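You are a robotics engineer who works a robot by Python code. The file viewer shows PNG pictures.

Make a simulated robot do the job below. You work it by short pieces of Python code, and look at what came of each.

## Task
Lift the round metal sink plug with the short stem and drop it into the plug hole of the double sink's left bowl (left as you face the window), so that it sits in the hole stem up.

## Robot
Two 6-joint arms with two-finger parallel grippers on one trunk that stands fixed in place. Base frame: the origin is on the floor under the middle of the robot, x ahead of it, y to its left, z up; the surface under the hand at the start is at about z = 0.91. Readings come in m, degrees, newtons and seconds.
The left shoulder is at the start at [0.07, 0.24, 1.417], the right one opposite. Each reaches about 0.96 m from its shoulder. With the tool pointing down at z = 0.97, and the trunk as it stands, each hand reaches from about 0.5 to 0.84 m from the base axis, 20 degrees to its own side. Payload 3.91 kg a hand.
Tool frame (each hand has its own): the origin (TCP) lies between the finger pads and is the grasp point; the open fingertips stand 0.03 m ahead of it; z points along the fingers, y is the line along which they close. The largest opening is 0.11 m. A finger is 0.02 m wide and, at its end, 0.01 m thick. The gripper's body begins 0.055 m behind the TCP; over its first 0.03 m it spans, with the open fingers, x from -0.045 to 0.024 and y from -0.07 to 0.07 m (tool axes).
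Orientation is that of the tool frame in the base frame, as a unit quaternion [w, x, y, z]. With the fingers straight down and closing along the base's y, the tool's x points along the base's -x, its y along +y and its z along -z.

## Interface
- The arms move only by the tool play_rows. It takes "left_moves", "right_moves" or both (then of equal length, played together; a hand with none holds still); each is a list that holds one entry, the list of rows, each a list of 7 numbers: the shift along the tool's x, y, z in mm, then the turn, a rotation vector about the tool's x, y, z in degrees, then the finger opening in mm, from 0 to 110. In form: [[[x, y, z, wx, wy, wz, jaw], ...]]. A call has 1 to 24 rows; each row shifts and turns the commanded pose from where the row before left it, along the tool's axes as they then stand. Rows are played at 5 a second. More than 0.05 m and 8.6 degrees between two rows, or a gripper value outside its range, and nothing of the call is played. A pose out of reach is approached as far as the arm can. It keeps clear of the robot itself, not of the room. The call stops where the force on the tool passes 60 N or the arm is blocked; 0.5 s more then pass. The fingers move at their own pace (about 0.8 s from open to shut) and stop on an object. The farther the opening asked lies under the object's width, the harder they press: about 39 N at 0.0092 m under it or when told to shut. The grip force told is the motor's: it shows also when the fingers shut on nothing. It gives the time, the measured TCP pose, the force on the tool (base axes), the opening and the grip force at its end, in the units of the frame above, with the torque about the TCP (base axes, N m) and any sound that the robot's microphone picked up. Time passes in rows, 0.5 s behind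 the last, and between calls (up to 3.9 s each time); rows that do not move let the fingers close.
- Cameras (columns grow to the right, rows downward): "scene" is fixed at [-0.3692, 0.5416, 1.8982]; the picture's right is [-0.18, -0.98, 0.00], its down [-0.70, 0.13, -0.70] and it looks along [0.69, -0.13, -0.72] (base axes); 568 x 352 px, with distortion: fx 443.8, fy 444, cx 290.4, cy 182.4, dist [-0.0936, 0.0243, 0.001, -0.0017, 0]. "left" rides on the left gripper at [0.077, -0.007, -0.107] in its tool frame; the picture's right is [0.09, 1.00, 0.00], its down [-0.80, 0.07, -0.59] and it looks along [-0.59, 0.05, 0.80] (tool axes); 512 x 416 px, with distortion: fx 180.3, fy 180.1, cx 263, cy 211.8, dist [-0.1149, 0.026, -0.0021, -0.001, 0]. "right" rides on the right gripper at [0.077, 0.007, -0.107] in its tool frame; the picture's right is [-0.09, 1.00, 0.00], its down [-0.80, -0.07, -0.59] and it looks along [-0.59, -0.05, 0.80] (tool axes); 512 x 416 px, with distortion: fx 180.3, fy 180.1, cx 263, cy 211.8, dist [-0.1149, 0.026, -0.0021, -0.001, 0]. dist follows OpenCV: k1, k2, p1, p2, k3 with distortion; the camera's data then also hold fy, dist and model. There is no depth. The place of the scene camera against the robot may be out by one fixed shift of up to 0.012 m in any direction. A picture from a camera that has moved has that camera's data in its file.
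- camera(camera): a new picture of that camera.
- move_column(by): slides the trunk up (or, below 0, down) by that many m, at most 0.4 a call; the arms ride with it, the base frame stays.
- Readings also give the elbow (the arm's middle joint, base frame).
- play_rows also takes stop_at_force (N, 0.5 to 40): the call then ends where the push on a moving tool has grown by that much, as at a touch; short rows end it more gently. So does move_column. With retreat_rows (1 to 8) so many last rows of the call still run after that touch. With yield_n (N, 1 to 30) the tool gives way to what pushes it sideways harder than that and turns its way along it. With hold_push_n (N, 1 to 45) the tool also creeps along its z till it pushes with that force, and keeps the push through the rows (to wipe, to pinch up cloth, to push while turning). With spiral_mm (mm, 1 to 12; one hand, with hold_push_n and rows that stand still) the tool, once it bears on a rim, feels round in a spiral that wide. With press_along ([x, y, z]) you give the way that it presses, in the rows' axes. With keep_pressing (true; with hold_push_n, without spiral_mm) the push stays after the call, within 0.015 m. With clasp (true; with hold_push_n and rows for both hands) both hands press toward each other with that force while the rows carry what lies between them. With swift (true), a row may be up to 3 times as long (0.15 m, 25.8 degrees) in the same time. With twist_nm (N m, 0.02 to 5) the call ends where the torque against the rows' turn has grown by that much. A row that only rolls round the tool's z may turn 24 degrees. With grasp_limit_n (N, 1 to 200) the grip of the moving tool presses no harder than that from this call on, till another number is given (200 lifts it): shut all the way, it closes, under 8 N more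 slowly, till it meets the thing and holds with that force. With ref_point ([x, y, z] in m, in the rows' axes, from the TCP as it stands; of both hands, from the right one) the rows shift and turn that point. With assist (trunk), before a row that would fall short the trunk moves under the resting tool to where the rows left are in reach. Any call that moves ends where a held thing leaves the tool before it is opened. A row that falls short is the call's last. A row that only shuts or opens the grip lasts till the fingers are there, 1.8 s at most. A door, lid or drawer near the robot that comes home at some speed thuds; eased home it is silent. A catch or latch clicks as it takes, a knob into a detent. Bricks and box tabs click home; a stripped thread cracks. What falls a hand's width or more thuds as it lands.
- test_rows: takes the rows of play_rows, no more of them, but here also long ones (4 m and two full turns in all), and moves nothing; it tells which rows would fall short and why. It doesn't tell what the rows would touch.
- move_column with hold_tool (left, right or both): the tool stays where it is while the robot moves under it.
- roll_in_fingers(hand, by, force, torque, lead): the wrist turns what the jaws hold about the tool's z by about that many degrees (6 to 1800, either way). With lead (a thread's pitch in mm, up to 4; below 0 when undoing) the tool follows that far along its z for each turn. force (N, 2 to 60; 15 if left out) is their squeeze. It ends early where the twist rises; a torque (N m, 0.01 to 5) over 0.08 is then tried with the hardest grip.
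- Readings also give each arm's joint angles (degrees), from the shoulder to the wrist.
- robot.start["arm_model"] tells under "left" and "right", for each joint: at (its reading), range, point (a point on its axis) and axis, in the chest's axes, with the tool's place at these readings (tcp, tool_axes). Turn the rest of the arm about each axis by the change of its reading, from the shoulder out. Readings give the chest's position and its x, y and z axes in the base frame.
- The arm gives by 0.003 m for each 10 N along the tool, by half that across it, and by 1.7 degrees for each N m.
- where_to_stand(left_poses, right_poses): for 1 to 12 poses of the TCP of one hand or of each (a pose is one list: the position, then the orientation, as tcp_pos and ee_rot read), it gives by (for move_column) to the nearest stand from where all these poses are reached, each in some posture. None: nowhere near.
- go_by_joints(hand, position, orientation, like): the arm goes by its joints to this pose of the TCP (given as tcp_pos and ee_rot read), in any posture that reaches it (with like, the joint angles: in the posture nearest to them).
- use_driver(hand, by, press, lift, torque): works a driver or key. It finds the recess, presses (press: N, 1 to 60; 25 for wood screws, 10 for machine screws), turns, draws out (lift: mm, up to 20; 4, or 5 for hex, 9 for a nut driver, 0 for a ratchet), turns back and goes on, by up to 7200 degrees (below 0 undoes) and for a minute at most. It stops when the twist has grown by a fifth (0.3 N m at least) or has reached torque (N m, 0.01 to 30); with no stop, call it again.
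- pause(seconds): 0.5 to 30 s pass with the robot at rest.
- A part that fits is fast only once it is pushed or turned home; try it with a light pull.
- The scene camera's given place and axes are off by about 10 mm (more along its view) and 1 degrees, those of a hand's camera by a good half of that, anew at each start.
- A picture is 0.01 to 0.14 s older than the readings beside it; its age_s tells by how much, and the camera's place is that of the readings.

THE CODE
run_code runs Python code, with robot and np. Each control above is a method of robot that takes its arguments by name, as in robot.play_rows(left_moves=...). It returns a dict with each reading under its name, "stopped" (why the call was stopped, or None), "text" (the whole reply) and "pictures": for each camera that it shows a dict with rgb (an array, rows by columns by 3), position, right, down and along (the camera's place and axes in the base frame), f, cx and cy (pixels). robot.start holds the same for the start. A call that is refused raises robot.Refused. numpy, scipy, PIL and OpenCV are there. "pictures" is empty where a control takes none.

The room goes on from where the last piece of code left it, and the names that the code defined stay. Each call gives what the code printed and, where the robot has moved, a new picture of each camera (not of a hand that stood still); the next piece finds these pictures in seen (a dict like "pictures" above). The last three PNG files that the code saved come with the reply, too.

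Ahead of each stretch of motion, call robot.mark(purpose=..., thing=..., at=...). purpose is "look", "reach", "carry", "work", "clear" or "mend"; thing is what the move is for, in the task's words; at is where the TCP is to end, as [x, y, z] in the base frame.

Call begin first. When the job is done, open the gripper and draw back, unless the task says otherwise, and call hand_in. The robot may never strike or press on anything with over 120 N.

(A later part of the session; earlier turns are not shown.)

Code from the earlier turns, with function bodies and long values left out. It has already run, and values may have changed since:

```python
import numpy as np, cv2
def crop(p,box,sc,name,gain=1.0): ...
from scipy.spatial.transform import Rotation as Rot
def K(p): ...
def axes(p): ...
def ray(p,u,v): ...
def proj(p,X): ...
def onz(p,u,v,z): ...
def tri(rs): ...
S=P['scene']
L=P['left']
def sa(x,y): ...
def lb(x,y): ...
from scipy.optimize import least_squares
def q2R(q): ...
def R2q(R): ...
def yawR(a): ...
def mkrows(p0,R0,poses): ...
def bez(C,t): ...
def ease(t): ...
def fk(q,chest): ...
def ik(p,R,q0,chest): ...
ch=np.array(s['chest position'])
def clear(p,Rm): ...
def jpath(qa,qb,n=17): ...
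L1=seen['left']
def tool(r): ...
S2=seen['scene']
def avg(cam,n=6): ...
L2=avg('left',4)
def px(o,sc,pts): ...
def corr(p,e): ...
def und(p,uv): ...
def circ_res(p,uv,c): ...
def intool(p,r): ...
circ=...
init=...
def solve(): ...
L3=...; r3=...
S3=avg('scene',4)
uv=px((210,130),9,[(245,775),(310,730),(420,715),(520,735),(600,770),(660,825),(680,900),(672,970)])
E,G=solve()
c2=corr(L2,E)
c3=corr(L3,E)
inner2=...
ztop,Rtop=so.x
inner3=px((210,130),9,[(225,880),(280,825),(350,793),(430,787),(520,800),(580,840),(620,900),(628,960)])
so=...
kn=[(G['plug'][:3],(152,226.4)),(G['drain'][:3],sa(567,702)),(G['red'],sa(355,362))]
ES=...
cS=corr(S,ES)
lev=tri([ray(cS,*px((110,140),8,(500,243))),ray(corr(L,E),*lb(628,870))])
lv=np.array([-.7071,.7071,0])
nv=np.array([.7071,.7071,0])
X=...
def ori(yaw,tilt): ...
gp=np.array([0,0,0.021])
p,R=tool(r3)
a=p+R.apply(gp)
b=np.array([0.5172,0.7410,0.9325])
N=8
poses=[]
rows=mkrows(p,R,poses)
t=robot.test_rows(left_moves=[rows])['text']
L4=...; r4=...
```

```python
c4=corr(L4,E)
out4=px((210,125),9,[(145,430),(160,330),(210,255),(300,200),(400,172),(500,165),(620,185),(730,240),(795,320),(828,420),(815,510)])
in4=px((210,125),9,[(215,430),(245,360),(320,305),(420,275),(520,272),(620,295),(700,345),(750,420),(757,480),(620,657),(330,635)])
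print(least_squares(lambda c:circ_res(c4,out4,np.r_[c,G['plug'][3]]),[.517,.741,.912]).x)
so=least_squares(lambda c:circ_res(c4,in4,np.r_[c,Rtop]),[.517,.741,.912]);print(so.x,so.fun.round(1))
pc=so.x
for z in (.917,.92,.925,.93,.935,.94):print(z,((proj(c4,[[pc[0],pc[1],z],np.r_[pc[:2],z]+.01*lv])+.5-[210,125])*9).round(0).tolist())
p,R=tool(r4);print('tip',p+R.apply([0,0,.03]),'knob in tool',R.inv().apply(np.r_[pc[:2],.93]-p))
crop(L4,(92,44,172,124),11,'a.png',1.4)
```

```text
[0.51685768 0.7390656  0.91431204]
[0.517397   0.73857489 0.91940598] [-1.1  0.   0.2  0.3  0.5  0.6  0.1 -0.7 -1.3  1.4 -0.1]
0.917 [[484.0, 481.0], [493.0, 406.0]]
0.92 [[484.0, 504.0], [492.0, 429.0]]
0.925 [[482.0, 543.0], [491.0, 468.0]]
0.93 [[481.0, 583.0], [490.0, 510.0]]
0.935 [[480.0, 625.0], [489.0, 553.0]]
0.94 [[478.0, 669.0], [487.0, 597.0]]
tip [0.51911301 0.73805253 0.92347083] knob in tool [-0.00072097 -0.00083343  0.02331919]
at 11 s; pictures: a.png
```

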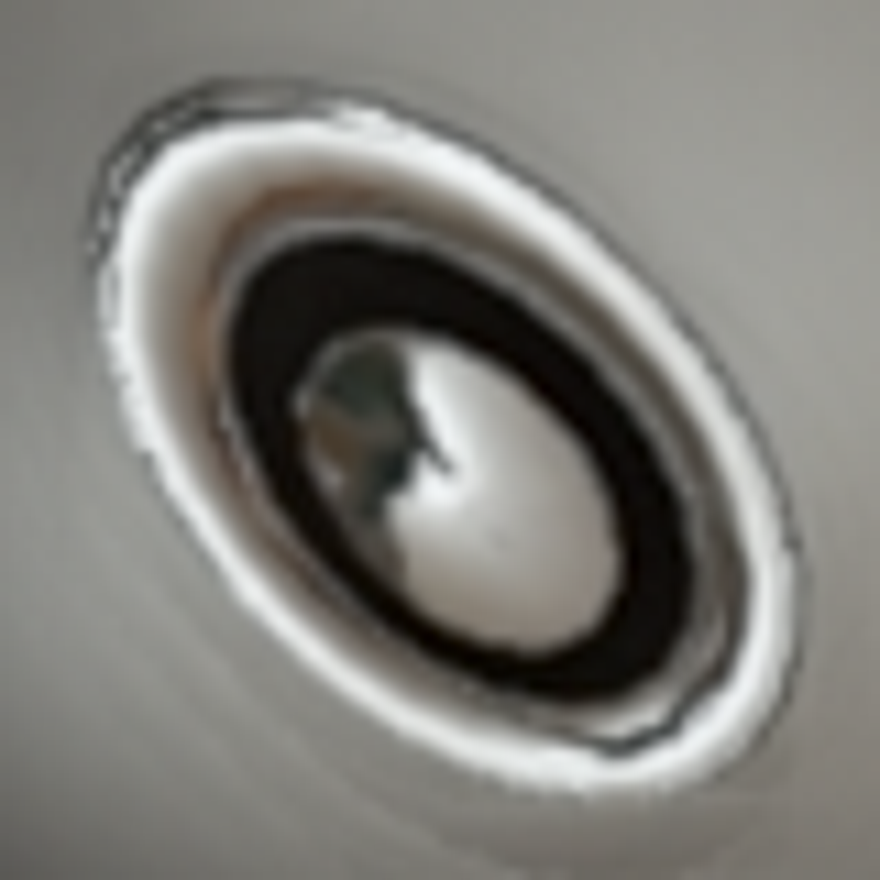

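```python
p,R=tool(r4)
k0=np.r_[pc[:2],0.934];kt=R.inv().apply(k0-p);kt[1]=0
k0=p+R.apply(kt)
D=np.array([0.3786,0.594,0.737])
k1=D+[0,0,0.024+0.035]
C=[k0,k0+[-.01,0,.075],[.40,.63,.97],[D[0],D[1],.90],k1]
def carry(p,R,N=16):
    poses=[]
    for i in range(1,N+1):
        u=ease(i/N);Ri=ori(-45+45*ease(np.clip((i/N-.3)/.65,0,1)),20);poses.append((bez(C,u)-Ri.apply(kt),Ri,0))
    return poses
poses=carry(p,R)
q=np.array(r4['left_joint angles']);off=p-fk(q,ch)[0]
for a,Ri,j in poses:
    q,c=ik(a-off,Ri,q,ch);cam=a+Ri.apply([[.11,y,-.115] for y in(-.03,.015)]);k=a+Ri.apply(kt)
    print(k.round(3),'n',(k@nv).round(3),q.round(0),round(c,6),clear(a,Ri.as_matrix()),'cam l,z',(cam@lv).max().round(3),cam[0,2].round(3),fk(q,ch)[2][3].round(2))
rows=mkrows(p,R,poses);print(np.linalg.norm(np.array(rows)[:,:3],axis=1).round(0),np.linalg.norm(np.array(rows)[:,3:6],axis=1).round(1))
print(robot.test_rows(left_moves=[rows])['text'])
print('bowl back edge n',onz(c2,239,120,.912)@nv)
```

```text
[0.518 0.739 0.937] n 0.889 [ 23.  53.   0.  43.  68. -80. -84.] 0.0 0.036 cam l,z 0.308 1.025 [0.19 0.57 1.2 ]
[0.516 0.738 0.944] n 0.887 [ 22.  54.  -0.  45.  69. -80. -83.] 0.0 0.034 cam l,z 0.309 1.033 [0.18 0.57 1.2 ]
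[0.511 0.735 0.955] n 0.881 [ 19.  55.  -0.  49.  71. -80. -81.] 0.0 0.032 cam l,z 0.31 1.043 [0.17 0.58 1.21]
[0.502 0.727 0.964] n 0.869 [ 15.  58.   0.  54.  75. -80. -77.] 0.0 0.031 cam l,z 0.311 1.052 [0.15 0.59 1.21]
[0.488 0.714 0.97 ] n 0.85 [  8.  61.  -0.  61.  80. -77. -73.] 0.0 0.032 cam l,z 0.312 1.058 [0.12 0.6  1.22]
[0.469 0.696 0.97 ] n 0.824 [ -1.  65.   0.  69.  85. -72. -68.] 0.0 0.034 cam l,z 0.312 1.059 [0.09 0.61 1.24]
[0.448 0.675 0.963] n 0.794 [-12.  69.   0.  76.  91. -63. -60.] 0.0 0.039 cam l,z 0.312 1.051 [0.06 0.62 1.27]
[0.428 0.653 0.949] n 0.764 [-23.  73.  -0.  83.  93. -52. -52.] 0.0 0.058 cam l,z 0.311 1.037 [0.04 0.63 1.3 ]
[0.41  0.633 0.929] n 0.737 [-29.  75.   0.  88.  91. -44. -41.] 0.0 0.087 cam l,z 0.307 1.017 [0.03 0.63 1.31]
[0.396 0.617 0.905] n 0.716 [-31.  71.  -0.  91.  82. -41. -29.] 0.0 0.115 cam l,z 0.302 0.993 [0.02 0.63 1.3 ]
[0.387 0.606 0.878] n 0.702 [-30.  66.   0.  91.  73. -41. -19.] 0.0 0.128 cam l,z 0.294 0.966 [0.   0.61 1.26]
[0.382 0.599 0.853] n 0.694 [-28.  60.   0.  91.  65. -43. -12.] 0.0 0.134 cam l,z 0.286 0.941 [-0.01  0.6   1.23]
[0.38  0.596 0.83 ] n 0.69 [-26.  56.  -0.  89.  59. -44.  -7.] 0.0 0.139 cam l,z 0.278 0.918 [-0.01  0.58  1.2 ]
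[0.379 0.594 0.812] n 0.688 [-24.  52.   0.  87.  55. -44.  -5.] 0.0 0.142 cam l,z 0.272 0.9 [-0.01  0.56  1.18]
[0.379 0.594 0.8  ] n 0.688 [-23.  50.   0.  86.  54. -44.  -5.] 0.0 0.146 cam l,z 0.27 0.888 [-0.01  0.56  1.17]
[0.379 0.594 0.796] n 0.688 [-23.  50.  -0.  85.  54. -44.  -6.] 0.0 0.148 cam l,z 0.27 0.884 [-0.01  0.55  1.17]
[ 3.  8. 12. 15. 20. 26. 31. 34. 34. 33. 30. 27. 23. 18. 12.  4.] [0.2 0.  0.  0.  0.  1.4 3.3 4.9 6.1 6.7 6.7 6.1 4.9 3.3 1.4 0. ]
every row is in reach
bowl back edge n 0.8442626292850415
at 11 s; pictures: scene
```

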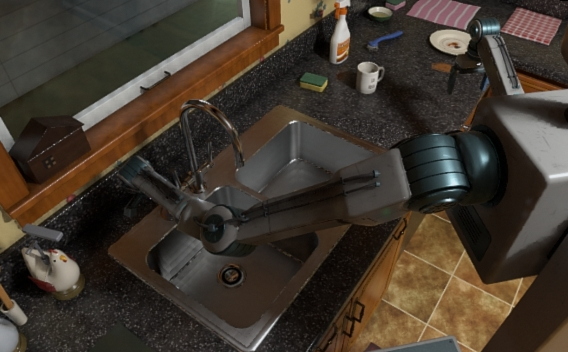

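```python
robot.mark(purpose="reach",thing="round metal sink plug",at=p.tolist())
r5=robot.play_rows(left_moves=[[[0,0,0,0,0,0,0]]],grasp_limit_n=25);print(r5['text'])
L5=avg('left',4);crop(L5,(210,125,320,235),9,'a.png',1.6)
```

```text
t: 12.7
left_tcp_pos: [0.5123, 0.7454, 0.9518]
left_ee_rot: [0.16, 0.379, 0.909, -0.066]
left_contact_force: [-0.4, -0.5, 0.8]
left_mean force: [-0.3, -0.15, 0.56]
left_ft_torque: [-0.05, 0.03, 0.03]
left_width: 0.0195
left_grip_force: 22.5
left_joint angles: [23.1, 52.9, 0.0, 42.7, 67.9, -79.2, -84.8]
left_elbow: [0.1838, 0.5655, 1.1971]
right_tcp_pos: [0.7244, -0.239, 1.1022]
right_ee_rot: [0.0, -0.001, 1.0, 0.0]
right_contact_force: [-0.2, -1.1, 0.5]
right_mean force: [0.14, 0.12, 0.18]
right_ft_torque: [0.0, 0.05, -0.03]
right_width: 0.1099
right_grip_force: 0.1
right_joint angles: [47.9, 0.0, 0.0, 67.8, 0.0, -115.6, 0.0]
right_elbow: [0.3869, -0.2373, 1.1568]
left joints allow a turn about the tool's z of: [80.0, -250.0]
trunk travel left (down, up): [-0.912, 0.028]
chest position: [0.0041, 0.0016, 1.4162]
chest axes: [[1.0, 0.0, -0.0033], [0.0, 1.0, -0.0017], [0.0033, 0.0017, 1.0]]
at 13 s; pictures: scene, left, a.png
```

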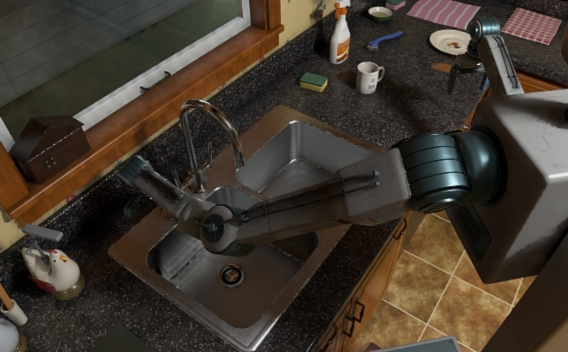

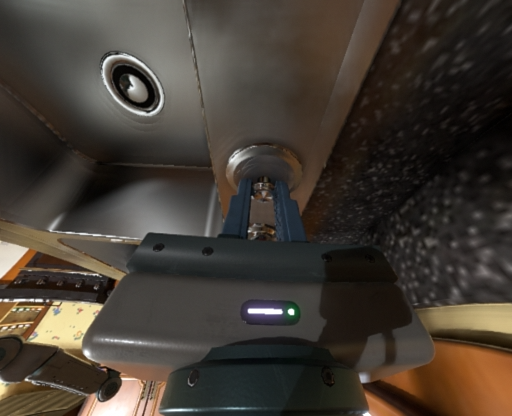

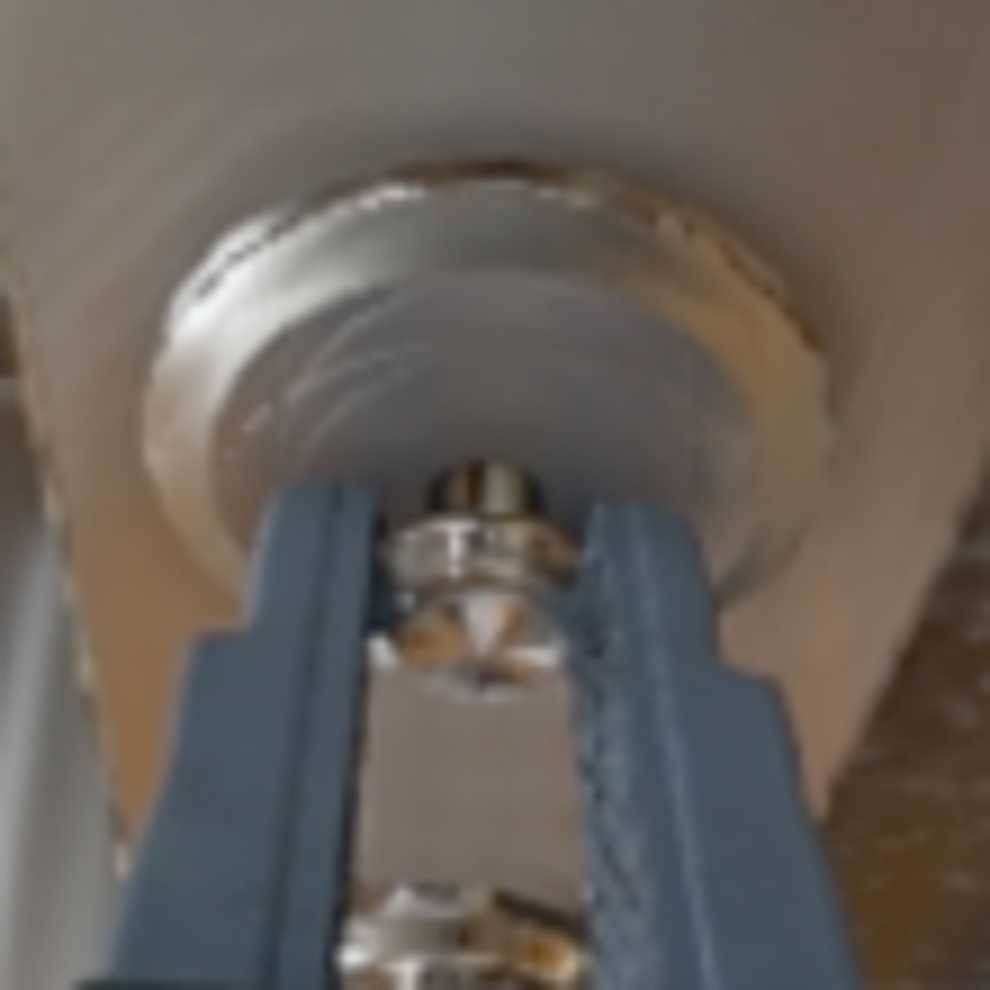

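```python
p,R=tool(r5)
rows=mkrows(p,R,poses)
robot.mark(purpose="carry",thing="round metal sink plug",at=poses[-1][0].tolist())
r6=robot.play_rows(left_moves=[rows]);print(r6['text'])
L6=avg('left',4);crop(L6,(205,100,325,220),8,'a.png',1.6)
```

```text
t: 16.4
left_tcp_pos: [0.3715, 0.5932, 0.8132]
left_ee_rot: [0.174, -0.002, 0.985, 0.002]
left_contact_force: [-1.2, 0.3, -2.0]
left_ft_torque: [0.0, 0.01, -0.03]
left_width: 0.0195
left_grip_force: 23.6
left_joint angles: [-22.4, 49.2, 0.0, 84.7, 52.9, -44.0, -5.4]
left_elbow: [-0.0143, 0.5504, 1.1622]
right_tcp_pos: [0.7243, -0.239, 1.1022]
right_ee_rot: [0.0, -0.001, 1.0, 0.0]
right_contact_force: [-0.4, -0.5, 0.5]
right_ft_torque: [-0.02, 0.02, 0.0]
right_width: 0.1099
right_grip_force: 0.0
right_joint angles: [48.0, 0.0, 0.0, 67.5, 0.0, -115.5, 0.0]
right_elbow: [0.3869, -0.2373, 1.1568]
left joints allow a turn about the tool's z of: [160.0, -170.0]
trunk travel left (down, up): [-0.912, 0.028]
chest position: [0.0031, 0.0013, 1.4162]
chest axes: [[1.0, 0.0, -0.0026], [0.0, 1.0, -0.0015], [0.0026, 0.0015, 1.0]]
at 16 s; pictures: scene, left, a.png
```

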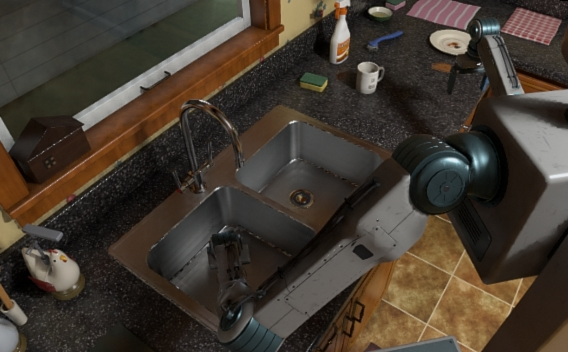

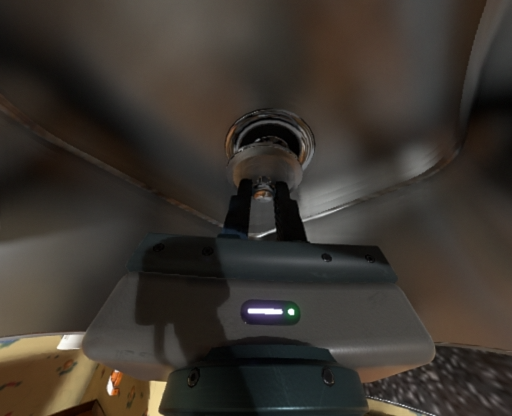

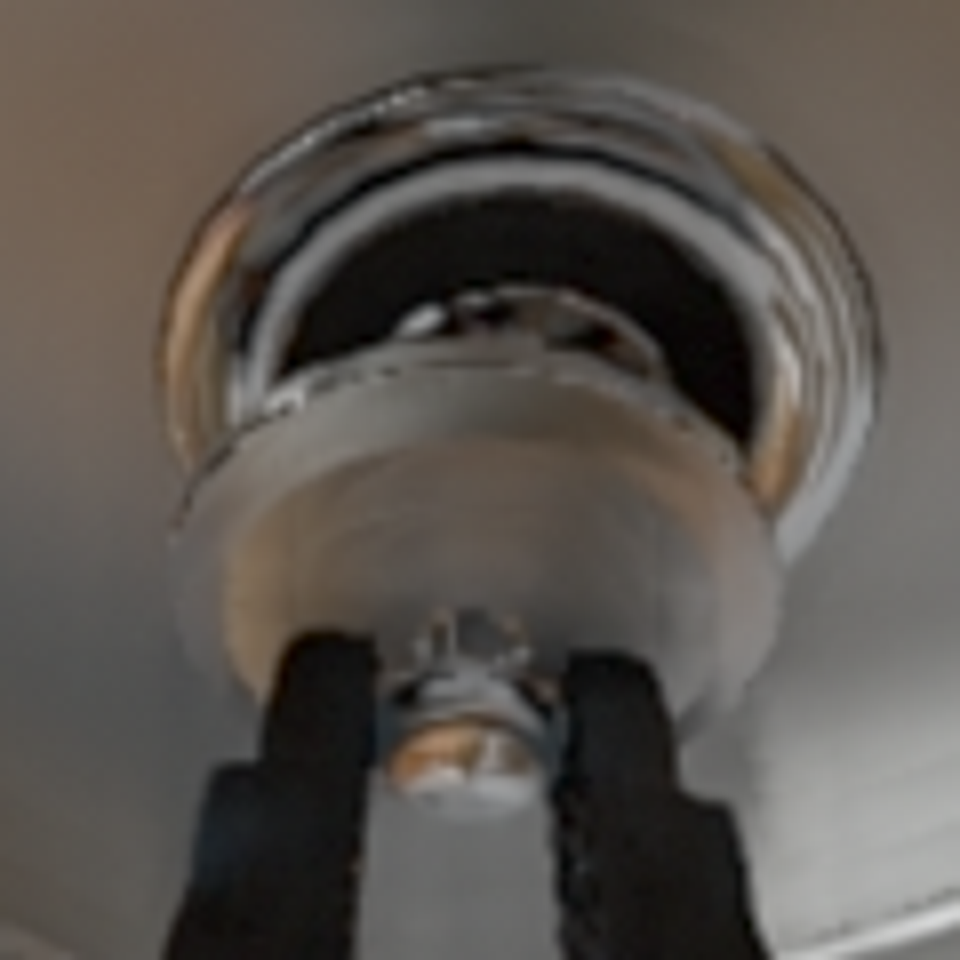

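```python
d6=px((205,100),8,[(185,470),(160,370),(178,280),(235,190),(320,120),(420,80),(520,66),(640,78),(750,135),(835,225),(878,330),(872,430),(830,520)])
b6=px((205,100),8,[(282,365),(305,300),(360,240),(440,200),(520,188),(610,200),(690,250),(742,320),(757,390),(750,450)])
o6=px((205,100),8,[(172,560),(190,490),(240,425),(310,375),(400,345),(490,337),(590,352),(680,395),(745,470),(783,570),(770,655)])
i6=px((205,100),8,[(225,600),(245,530),(310,475),(400,445),(500,435),(590,450),(670,505),(712,580)])
c6=corr(L6,E)
def fitc(c,uv,Rr,x0):
    so=least_squares(lambda x:circ_res(c,uv,np.r_[x,Rr]),x0);return so.x.round(4),np.abs(so.fun).max().round(1)
print('drain',fitc(c6,d6,G['drain'][3],D),fitc(c6,b6,G['black'][3],D))
print('plug',fitc(c6,o6,G['plug'][3],D+[0,0,.03]),fitc(c6,i6,Rtop,D+[0,0,.03]))
circ['drain'].append((L6,d6));circ['black'].append((L6,b6))
circ['drain'].append((L4,px((92,44),11,[(85,240),(105,150),(170,90),(260,75),(400,112),(560,215),(700,365),(790,530),(800,660),(745,765),(610,798),(450,760),(290,650),(160,490),(100,350)])))
circ['black'].append((L4,px((92,44),11,[(225,350),(245,280),(310,235),(400,238),(520,295),(630,410),(690,550),(675,650),(590,703),(480,680),(350,585),(260,460)])))
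E,G=solve();c6=corr(L6,E)
print('drain',fitc(c6,d6,G['drain'][3],D),fitc(c6,b6,G['black'][3],D))
print('plug',fitc(c6,o6,G['plug'][3],D+[0,0,.03]),fitc(c6,i6,Rtop,D+[0,0,.03]))
p,R=tool(r6);print('knob',p+R.apply(kt))
```

```text
drain (array([0.3798, 0.5973, 0.7412]), np.float64(0.7)) (array([0.3793, 0.5971, 0.7401]), np.float64(0.5))
plug (array([0.3781, 0.5928, 0.7748]), np.float64(1.2)) (array([0.3811, 0.5923, 0.7768]), np.float64(0.9))
cost 50.80094523007054 216 e [-0.1  0.4 -5.2] [-0.82  0.1   0.46] [ 0.0073  0.029   0.023  -0.0645  0.0238  0.0434]
plug [0.464  0.7951 0.9147 0.0336] [0.0006 0.0005 0.001  0.0002]
drain [0.3757 0.5973 0.7393 0.0448] [0.0005 0.0003 0.001  0.0002]
black [0.3756 0.5973 0.7377 0.03  ] [0.0005 0.0004 0.001  0.0002]
apex [0.3765 0.5967 0.7398] [0.0011 0.0011 0.0028]
red [0.5472 0.713  0.9628] [0.0034 0.0022 0.0022]
knob [0.4642 0.794  0.9352] [0.0011 0.0009 0.0021]
drain (array([0.375 , 0.5974, 0.7406]), np.float64(0.7)) (array([0.3743, 0.5972, 0.7398]), np.float64(0.6))
plug (array([0.3725, 0.5926, 0.7752]), np.float64(1.3)) (array([0.3755, 0.5921, 0.777 ]), np.float64(0.8))
knob [0.3801489  0.59329734 0.79553925]
at 16 s; pictures: none, as the robot has not moved
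```

```python
p,R=tool(r6);Rf=ori(0,20)
dz=np.cumsum([4,5,5,5,4,3,2,2,2,1.5,1.5,1.5,1.5,1.5,1.5,1.5,1.5])/1000
poses=[(p+[0,0.0046*min(1,d/.019),-d],Rf,0) for d in dz]
rows=mkrows(p,R,poses)
robot.mark(purpose="carry",thing="round metal sink plug",at=(p+[0,.0046,-.035]).tolist())
r7=robot.play_rows(left_moves=[rows],stop_at_force=4);print(r7['text'])
L7=avg('left',4);crop(L7,(200,110,330,230),8,'a.png',1.7)
```

```text
t: 19.5
left_tcp_pos: [0.3708, 0.5982, 0.7784]
left_ee_rot: [0.174, -0.002, 0.985, 0.001]
left_contact_force: [0.5, 1.1, -1.0]
left_ft_torque: [0.01, 0.03, -0.01]
left_width: 0.0195
left_grip_force: 23.3
left_joint angles: [-18.9, 44.9, 0.0, 78.0, 53.1, -43.1, -12.1]
left_elbow: [-0.0059, 0.5282, 1.1346]
right_tcp_pos: [0.7245, -0.2388, 1.1021]
right_ee_rot: [0.0, -0.001, 1.0, 0.0]
right_contact_force: [-0.9, -0.7, 0.1]
right_ft_torque: [0.02, 0.03, 0.02]
right_width: 0.1099
right_grip_force: 0.1
right_joint angles: [48.0, 0.0, 0.0, 67.5, -0.1, -115.5, 0.0]
right_elbow: [0.3869, -0.2373, 1.1568]
left joints allow a turn about the tool's z of: [160.0, -180.0]
trunk travel left (down, up): [-0.912, 0.028]
chest position: [0.0033, 0.0013, 1.4162]
chest axes: [[1.0, 0.0, -0.0028], [0.0, 1.0, -0.0015], [0.0028, 0.0015, 1.0]]
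stopped in row 13 (left hand): the force on the tool changed by as much as was asked; the commanded pose now lies on the row's line, as far along as the tool got
at 19 s; pictures: scene, left, a.png
```

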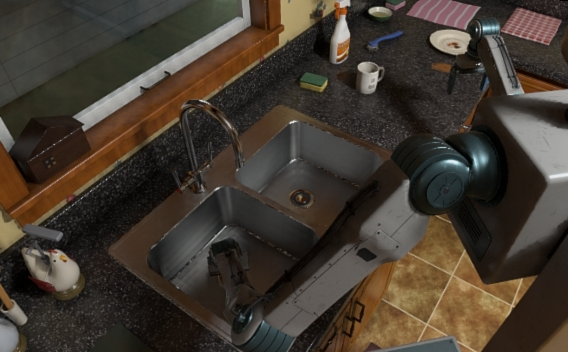

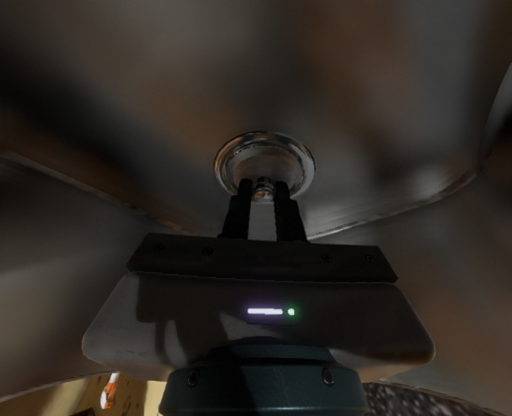

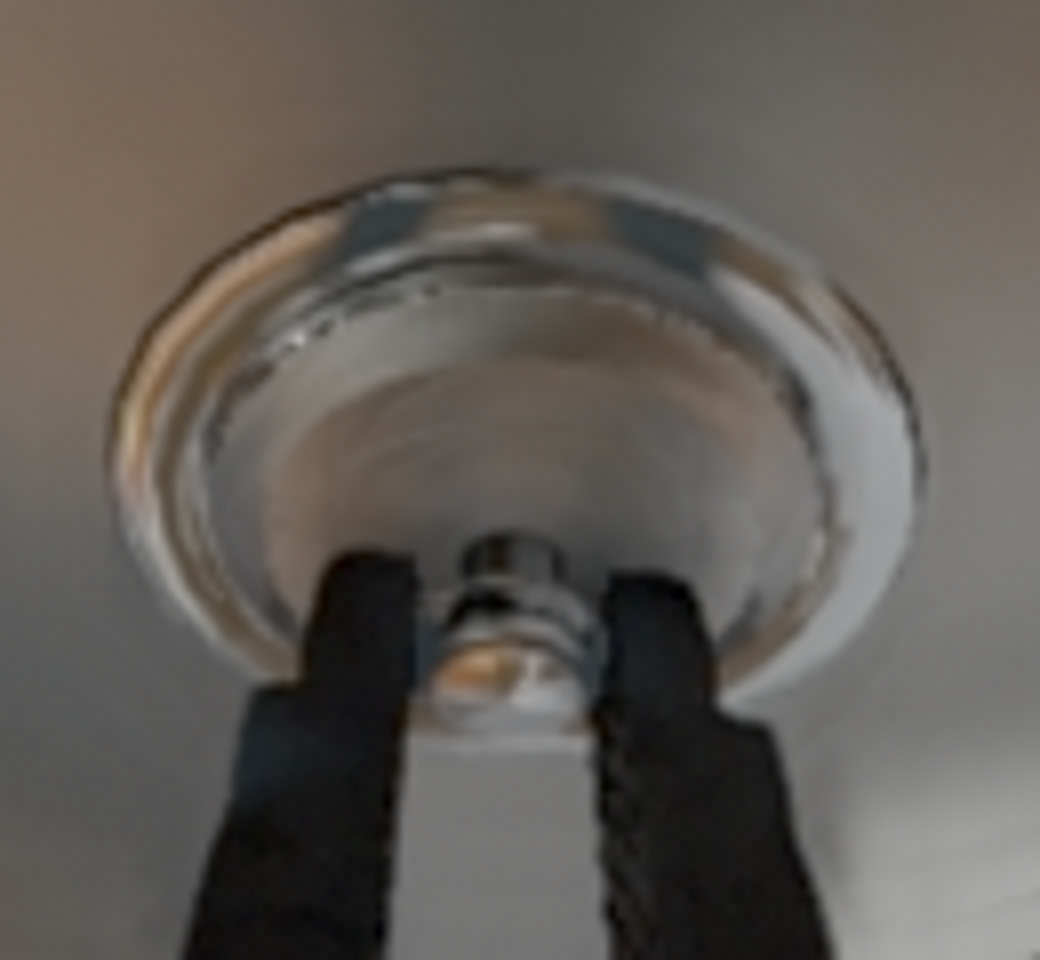

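```python
c7=corr(L7,E)
d7=px((200,110),8,[(107,470),(130,360),(200,270),(300,210),(400,178),(500,168),(640,183),(760,235),(860,315),(920,440),(910,545),(840,650),(740,708),(500,752),(290,705),(160,600)])
o7=px((200,110),8,[(205,480),(230,400),(290,335),(370,285),(450,262),(530,258),(640,278),(730,325),(795,400),(825,490),(810,570),(760,640),(280,645),(225,570)])
print(fitc(c7,d7,G['drain'][3],D),fitc(c7,o7,G['plug'][3],D))
p,R=tool(r7)
end=np.array([0.365,0.61,0.95]);Cb=[p,p+[-.005,0,.07],end];N=9
poses=[(bez(Cb,ease(i/N)),ori(0,20-12*ease(i/N)),42) for i in range(1,N+1)]
q=np.array(r7['left_joint angles']);off=p-fk(q,ch)[0]
for a,Ri,j in poses:
    q,c=ik(a-off,Ri,q,ch);print(a.round(3),q.round(0),round(c,6),clear(a,Ri.as_matrix()))
rows=[[0,0,0,0,0,0,42]]+mkrows(p,R,poses)
print(robot.test_rows(left_moves=[rows])['text'])
```

```text
(array([0.3743, 0.5969, 0.7402]), np.float64(0.8)) (array([0.3695, 0.5967, 0.745 ]), np.float64(1.2))
[0.371 0.598 0.783] [-19.  45.   0.  79.  53. -44. -12.] 0.0 0.163
[0.37  0.598 0.795] [-20.  47.   0.  81.  53. -46.  -9.] 0.0 0.153
[0.369 0.599 0.815] [-21.  50.  -0.  84.  54. -48.  -6.] 0.0 0.137
[0.367 0.6   0.842] [-23.  54.  -0.  88.  56. -51.  -2.] 0.0 0.121
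[0.366 0.602 0.871] [-25.  59.  -0.  92.  58. -53.   2.] 0.0 0.107
[0.366 0.605 0.901] [-28.  65.   0.  95.  62. -53.   5.] 0.0 0.096
[0.365 0.607 0.927] [-31.  72.   0.  97.  67. -52.   9.] 0.0 0.088
[0.365 0.609 0.944] [-35.  78.   0.  98.  71. -49.  11.] 0.0 0.081
[0.365 0.61  0.95 ] [-37.  81.  -0.  99.  72. -47.  12.] 0.0 0.078
every row is in reach
at 19 s; pictures: scene
```

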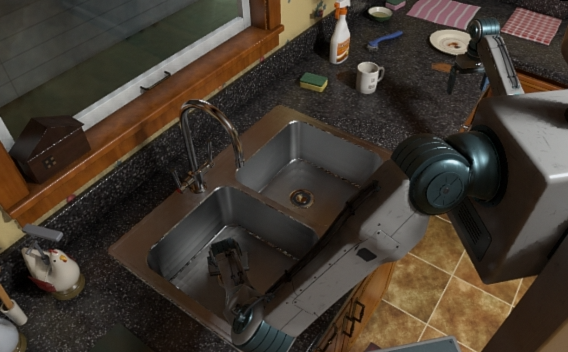

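```python
robot.mark(purpose="clear",thing="round metal sink plug",at=end.tolist())
r8=robot.play_rows(left_moves=[rows]);print(r8['text'])
L8=avg('left',4);S8=avg('scene',4)
c8=corr(L8,E);u=proj(c8,G['drain'][:3])[0].round().astype(int);o8=(int(u[0]-32),int(u[1]-32));print(o8)
crop(L8,(*o8,o8[0]+64,o8[1]+64),15,'a.png',1.6)
crop(S8,(0,0,568,352),2,'b.png',1.5)
```

```text
t: 22.2
left_tcp_pos: [0.3653, 0.6097, 0.9486]
left_ee_rot: [0.068, 0.002, 0.998, -0.002]
left_contact_force: [0.2, 0.3, 0.0]
left_ft_torque: [-0.02, 0.01, 0.02]
left_width: 0.0416
left_grip_force: 0.0
left_joint angles: [-36.3, 80.0, 0.0, 98.8, 72.1, -47.8, 11.6]
left_elbow: [0.0441, 0.6459, 1.3462]
right_tcp_pos: [0.7244, -0.2392, 1.1022]
right_ee_rot: [0.0, -0.001, 1.0, 0.0]
right_contact_force: [0.6, -0.6, -0.1]
right_ft_torque: [0.03, 0.01, -0.02]
right_width: 0.1099
right_grip_force: 0.0
right_joint angles: [48.0, 0.0, 0.0, 67.6, 0.0, -115.5, 0.0]
right_elbow: [0.3869, -0.2373, 1.1568]
left joints allow a turn about the tool's z of: [190.0, -160.0]
trunk travel left (down, up): [-0.912, 0.028]
chest position: [0.0034, 0.0014, 1.4162]
chest axes: [[1.0, 0.0, -0.0029], [0.0, 1.0, -0.0015], [0.0029, 0.0015, 1.0]]
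(225, 91)
at 22 s; pictures: scene, left, a.png, b.png
```

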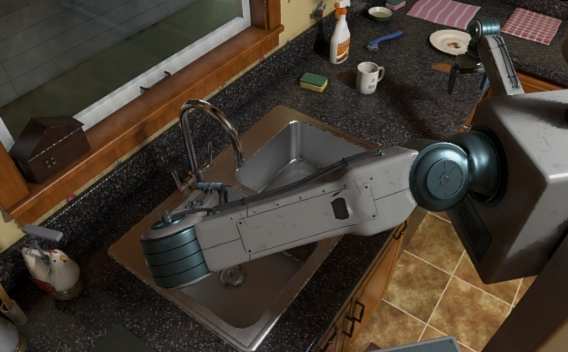

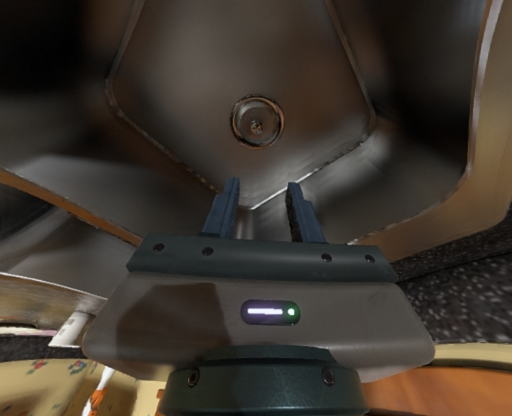

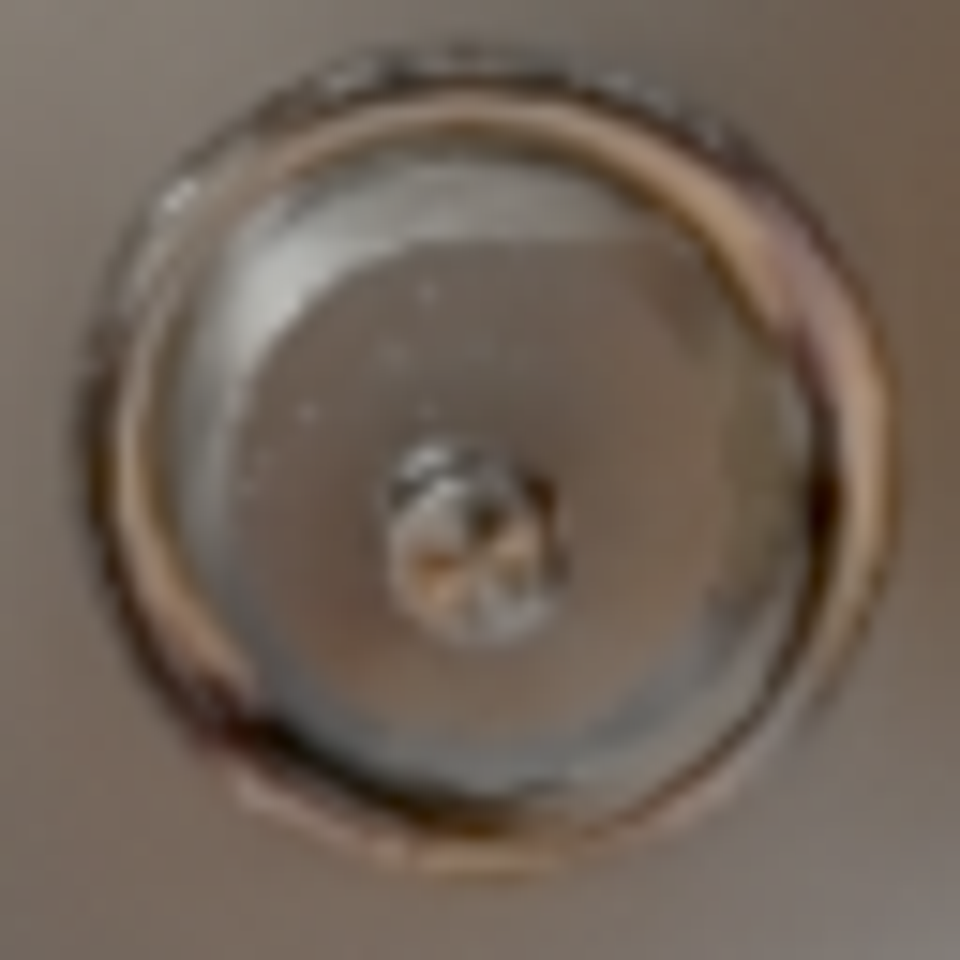

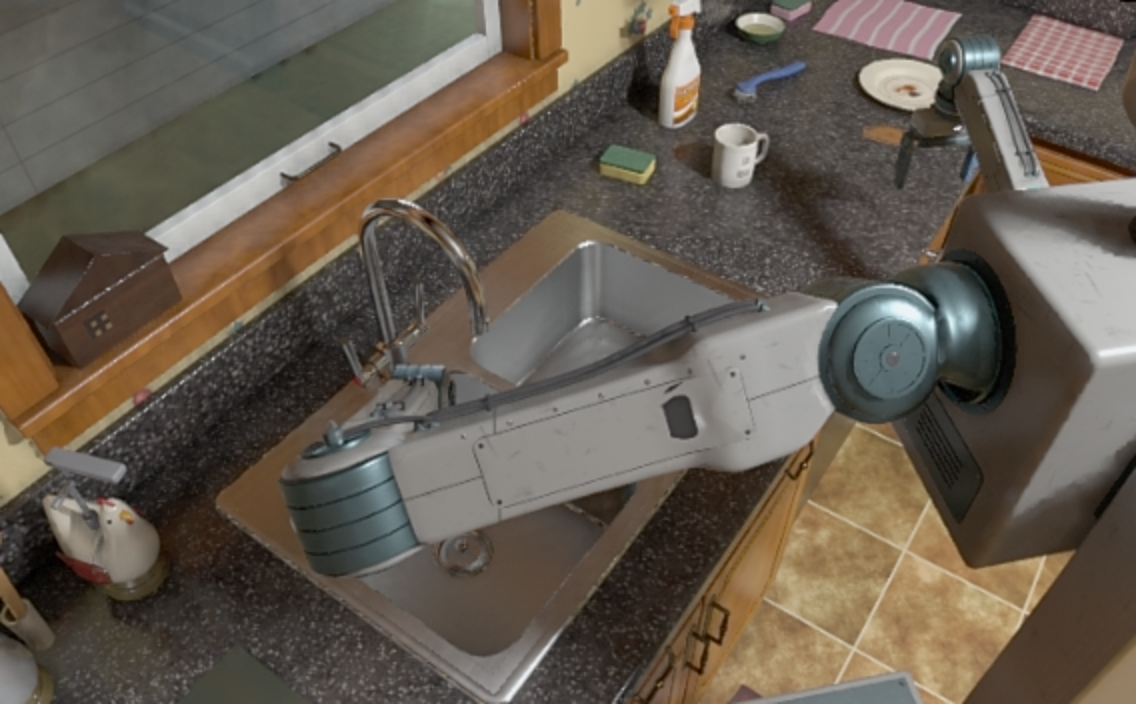

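```python
d8=px(o8,15,[(80,440),(110,270),(220,130),(350,60),(480,45),(650,85),(800,210),(890,380),(895,530),(820,715),(680,830),(500,880),(330,850),(180,735),(100,580)])
i8=px(o8,15,[(228,470),(255,360),(330,280),(440,238),(725,480),(690,620),(590,715),(470,742),(340,700),(255,600)])
a=least_squares(lambda x:circ_res(c8,d8,np.r_[x[:2],.7395,x[2]]),[.375,.597,.04]).x
b=least_squares(lambda x:circ_res(c8,i8,np.r_[x[:2],.745,x[2]]),[.375,.597,.03]).x
print(a.round(4),b.round(4),onz(c8,*px(o8,15,(472,562)),.7635).round(4))
```

```text
[0.376  0.5978 0.0452] [0.3747 0.5968 0.027 ] [0.3746 0.5971 0.7635]
at 22 s; pictures: none, as the robot has not moved
```

Request:
hand_in()

```text
Handed in.
```

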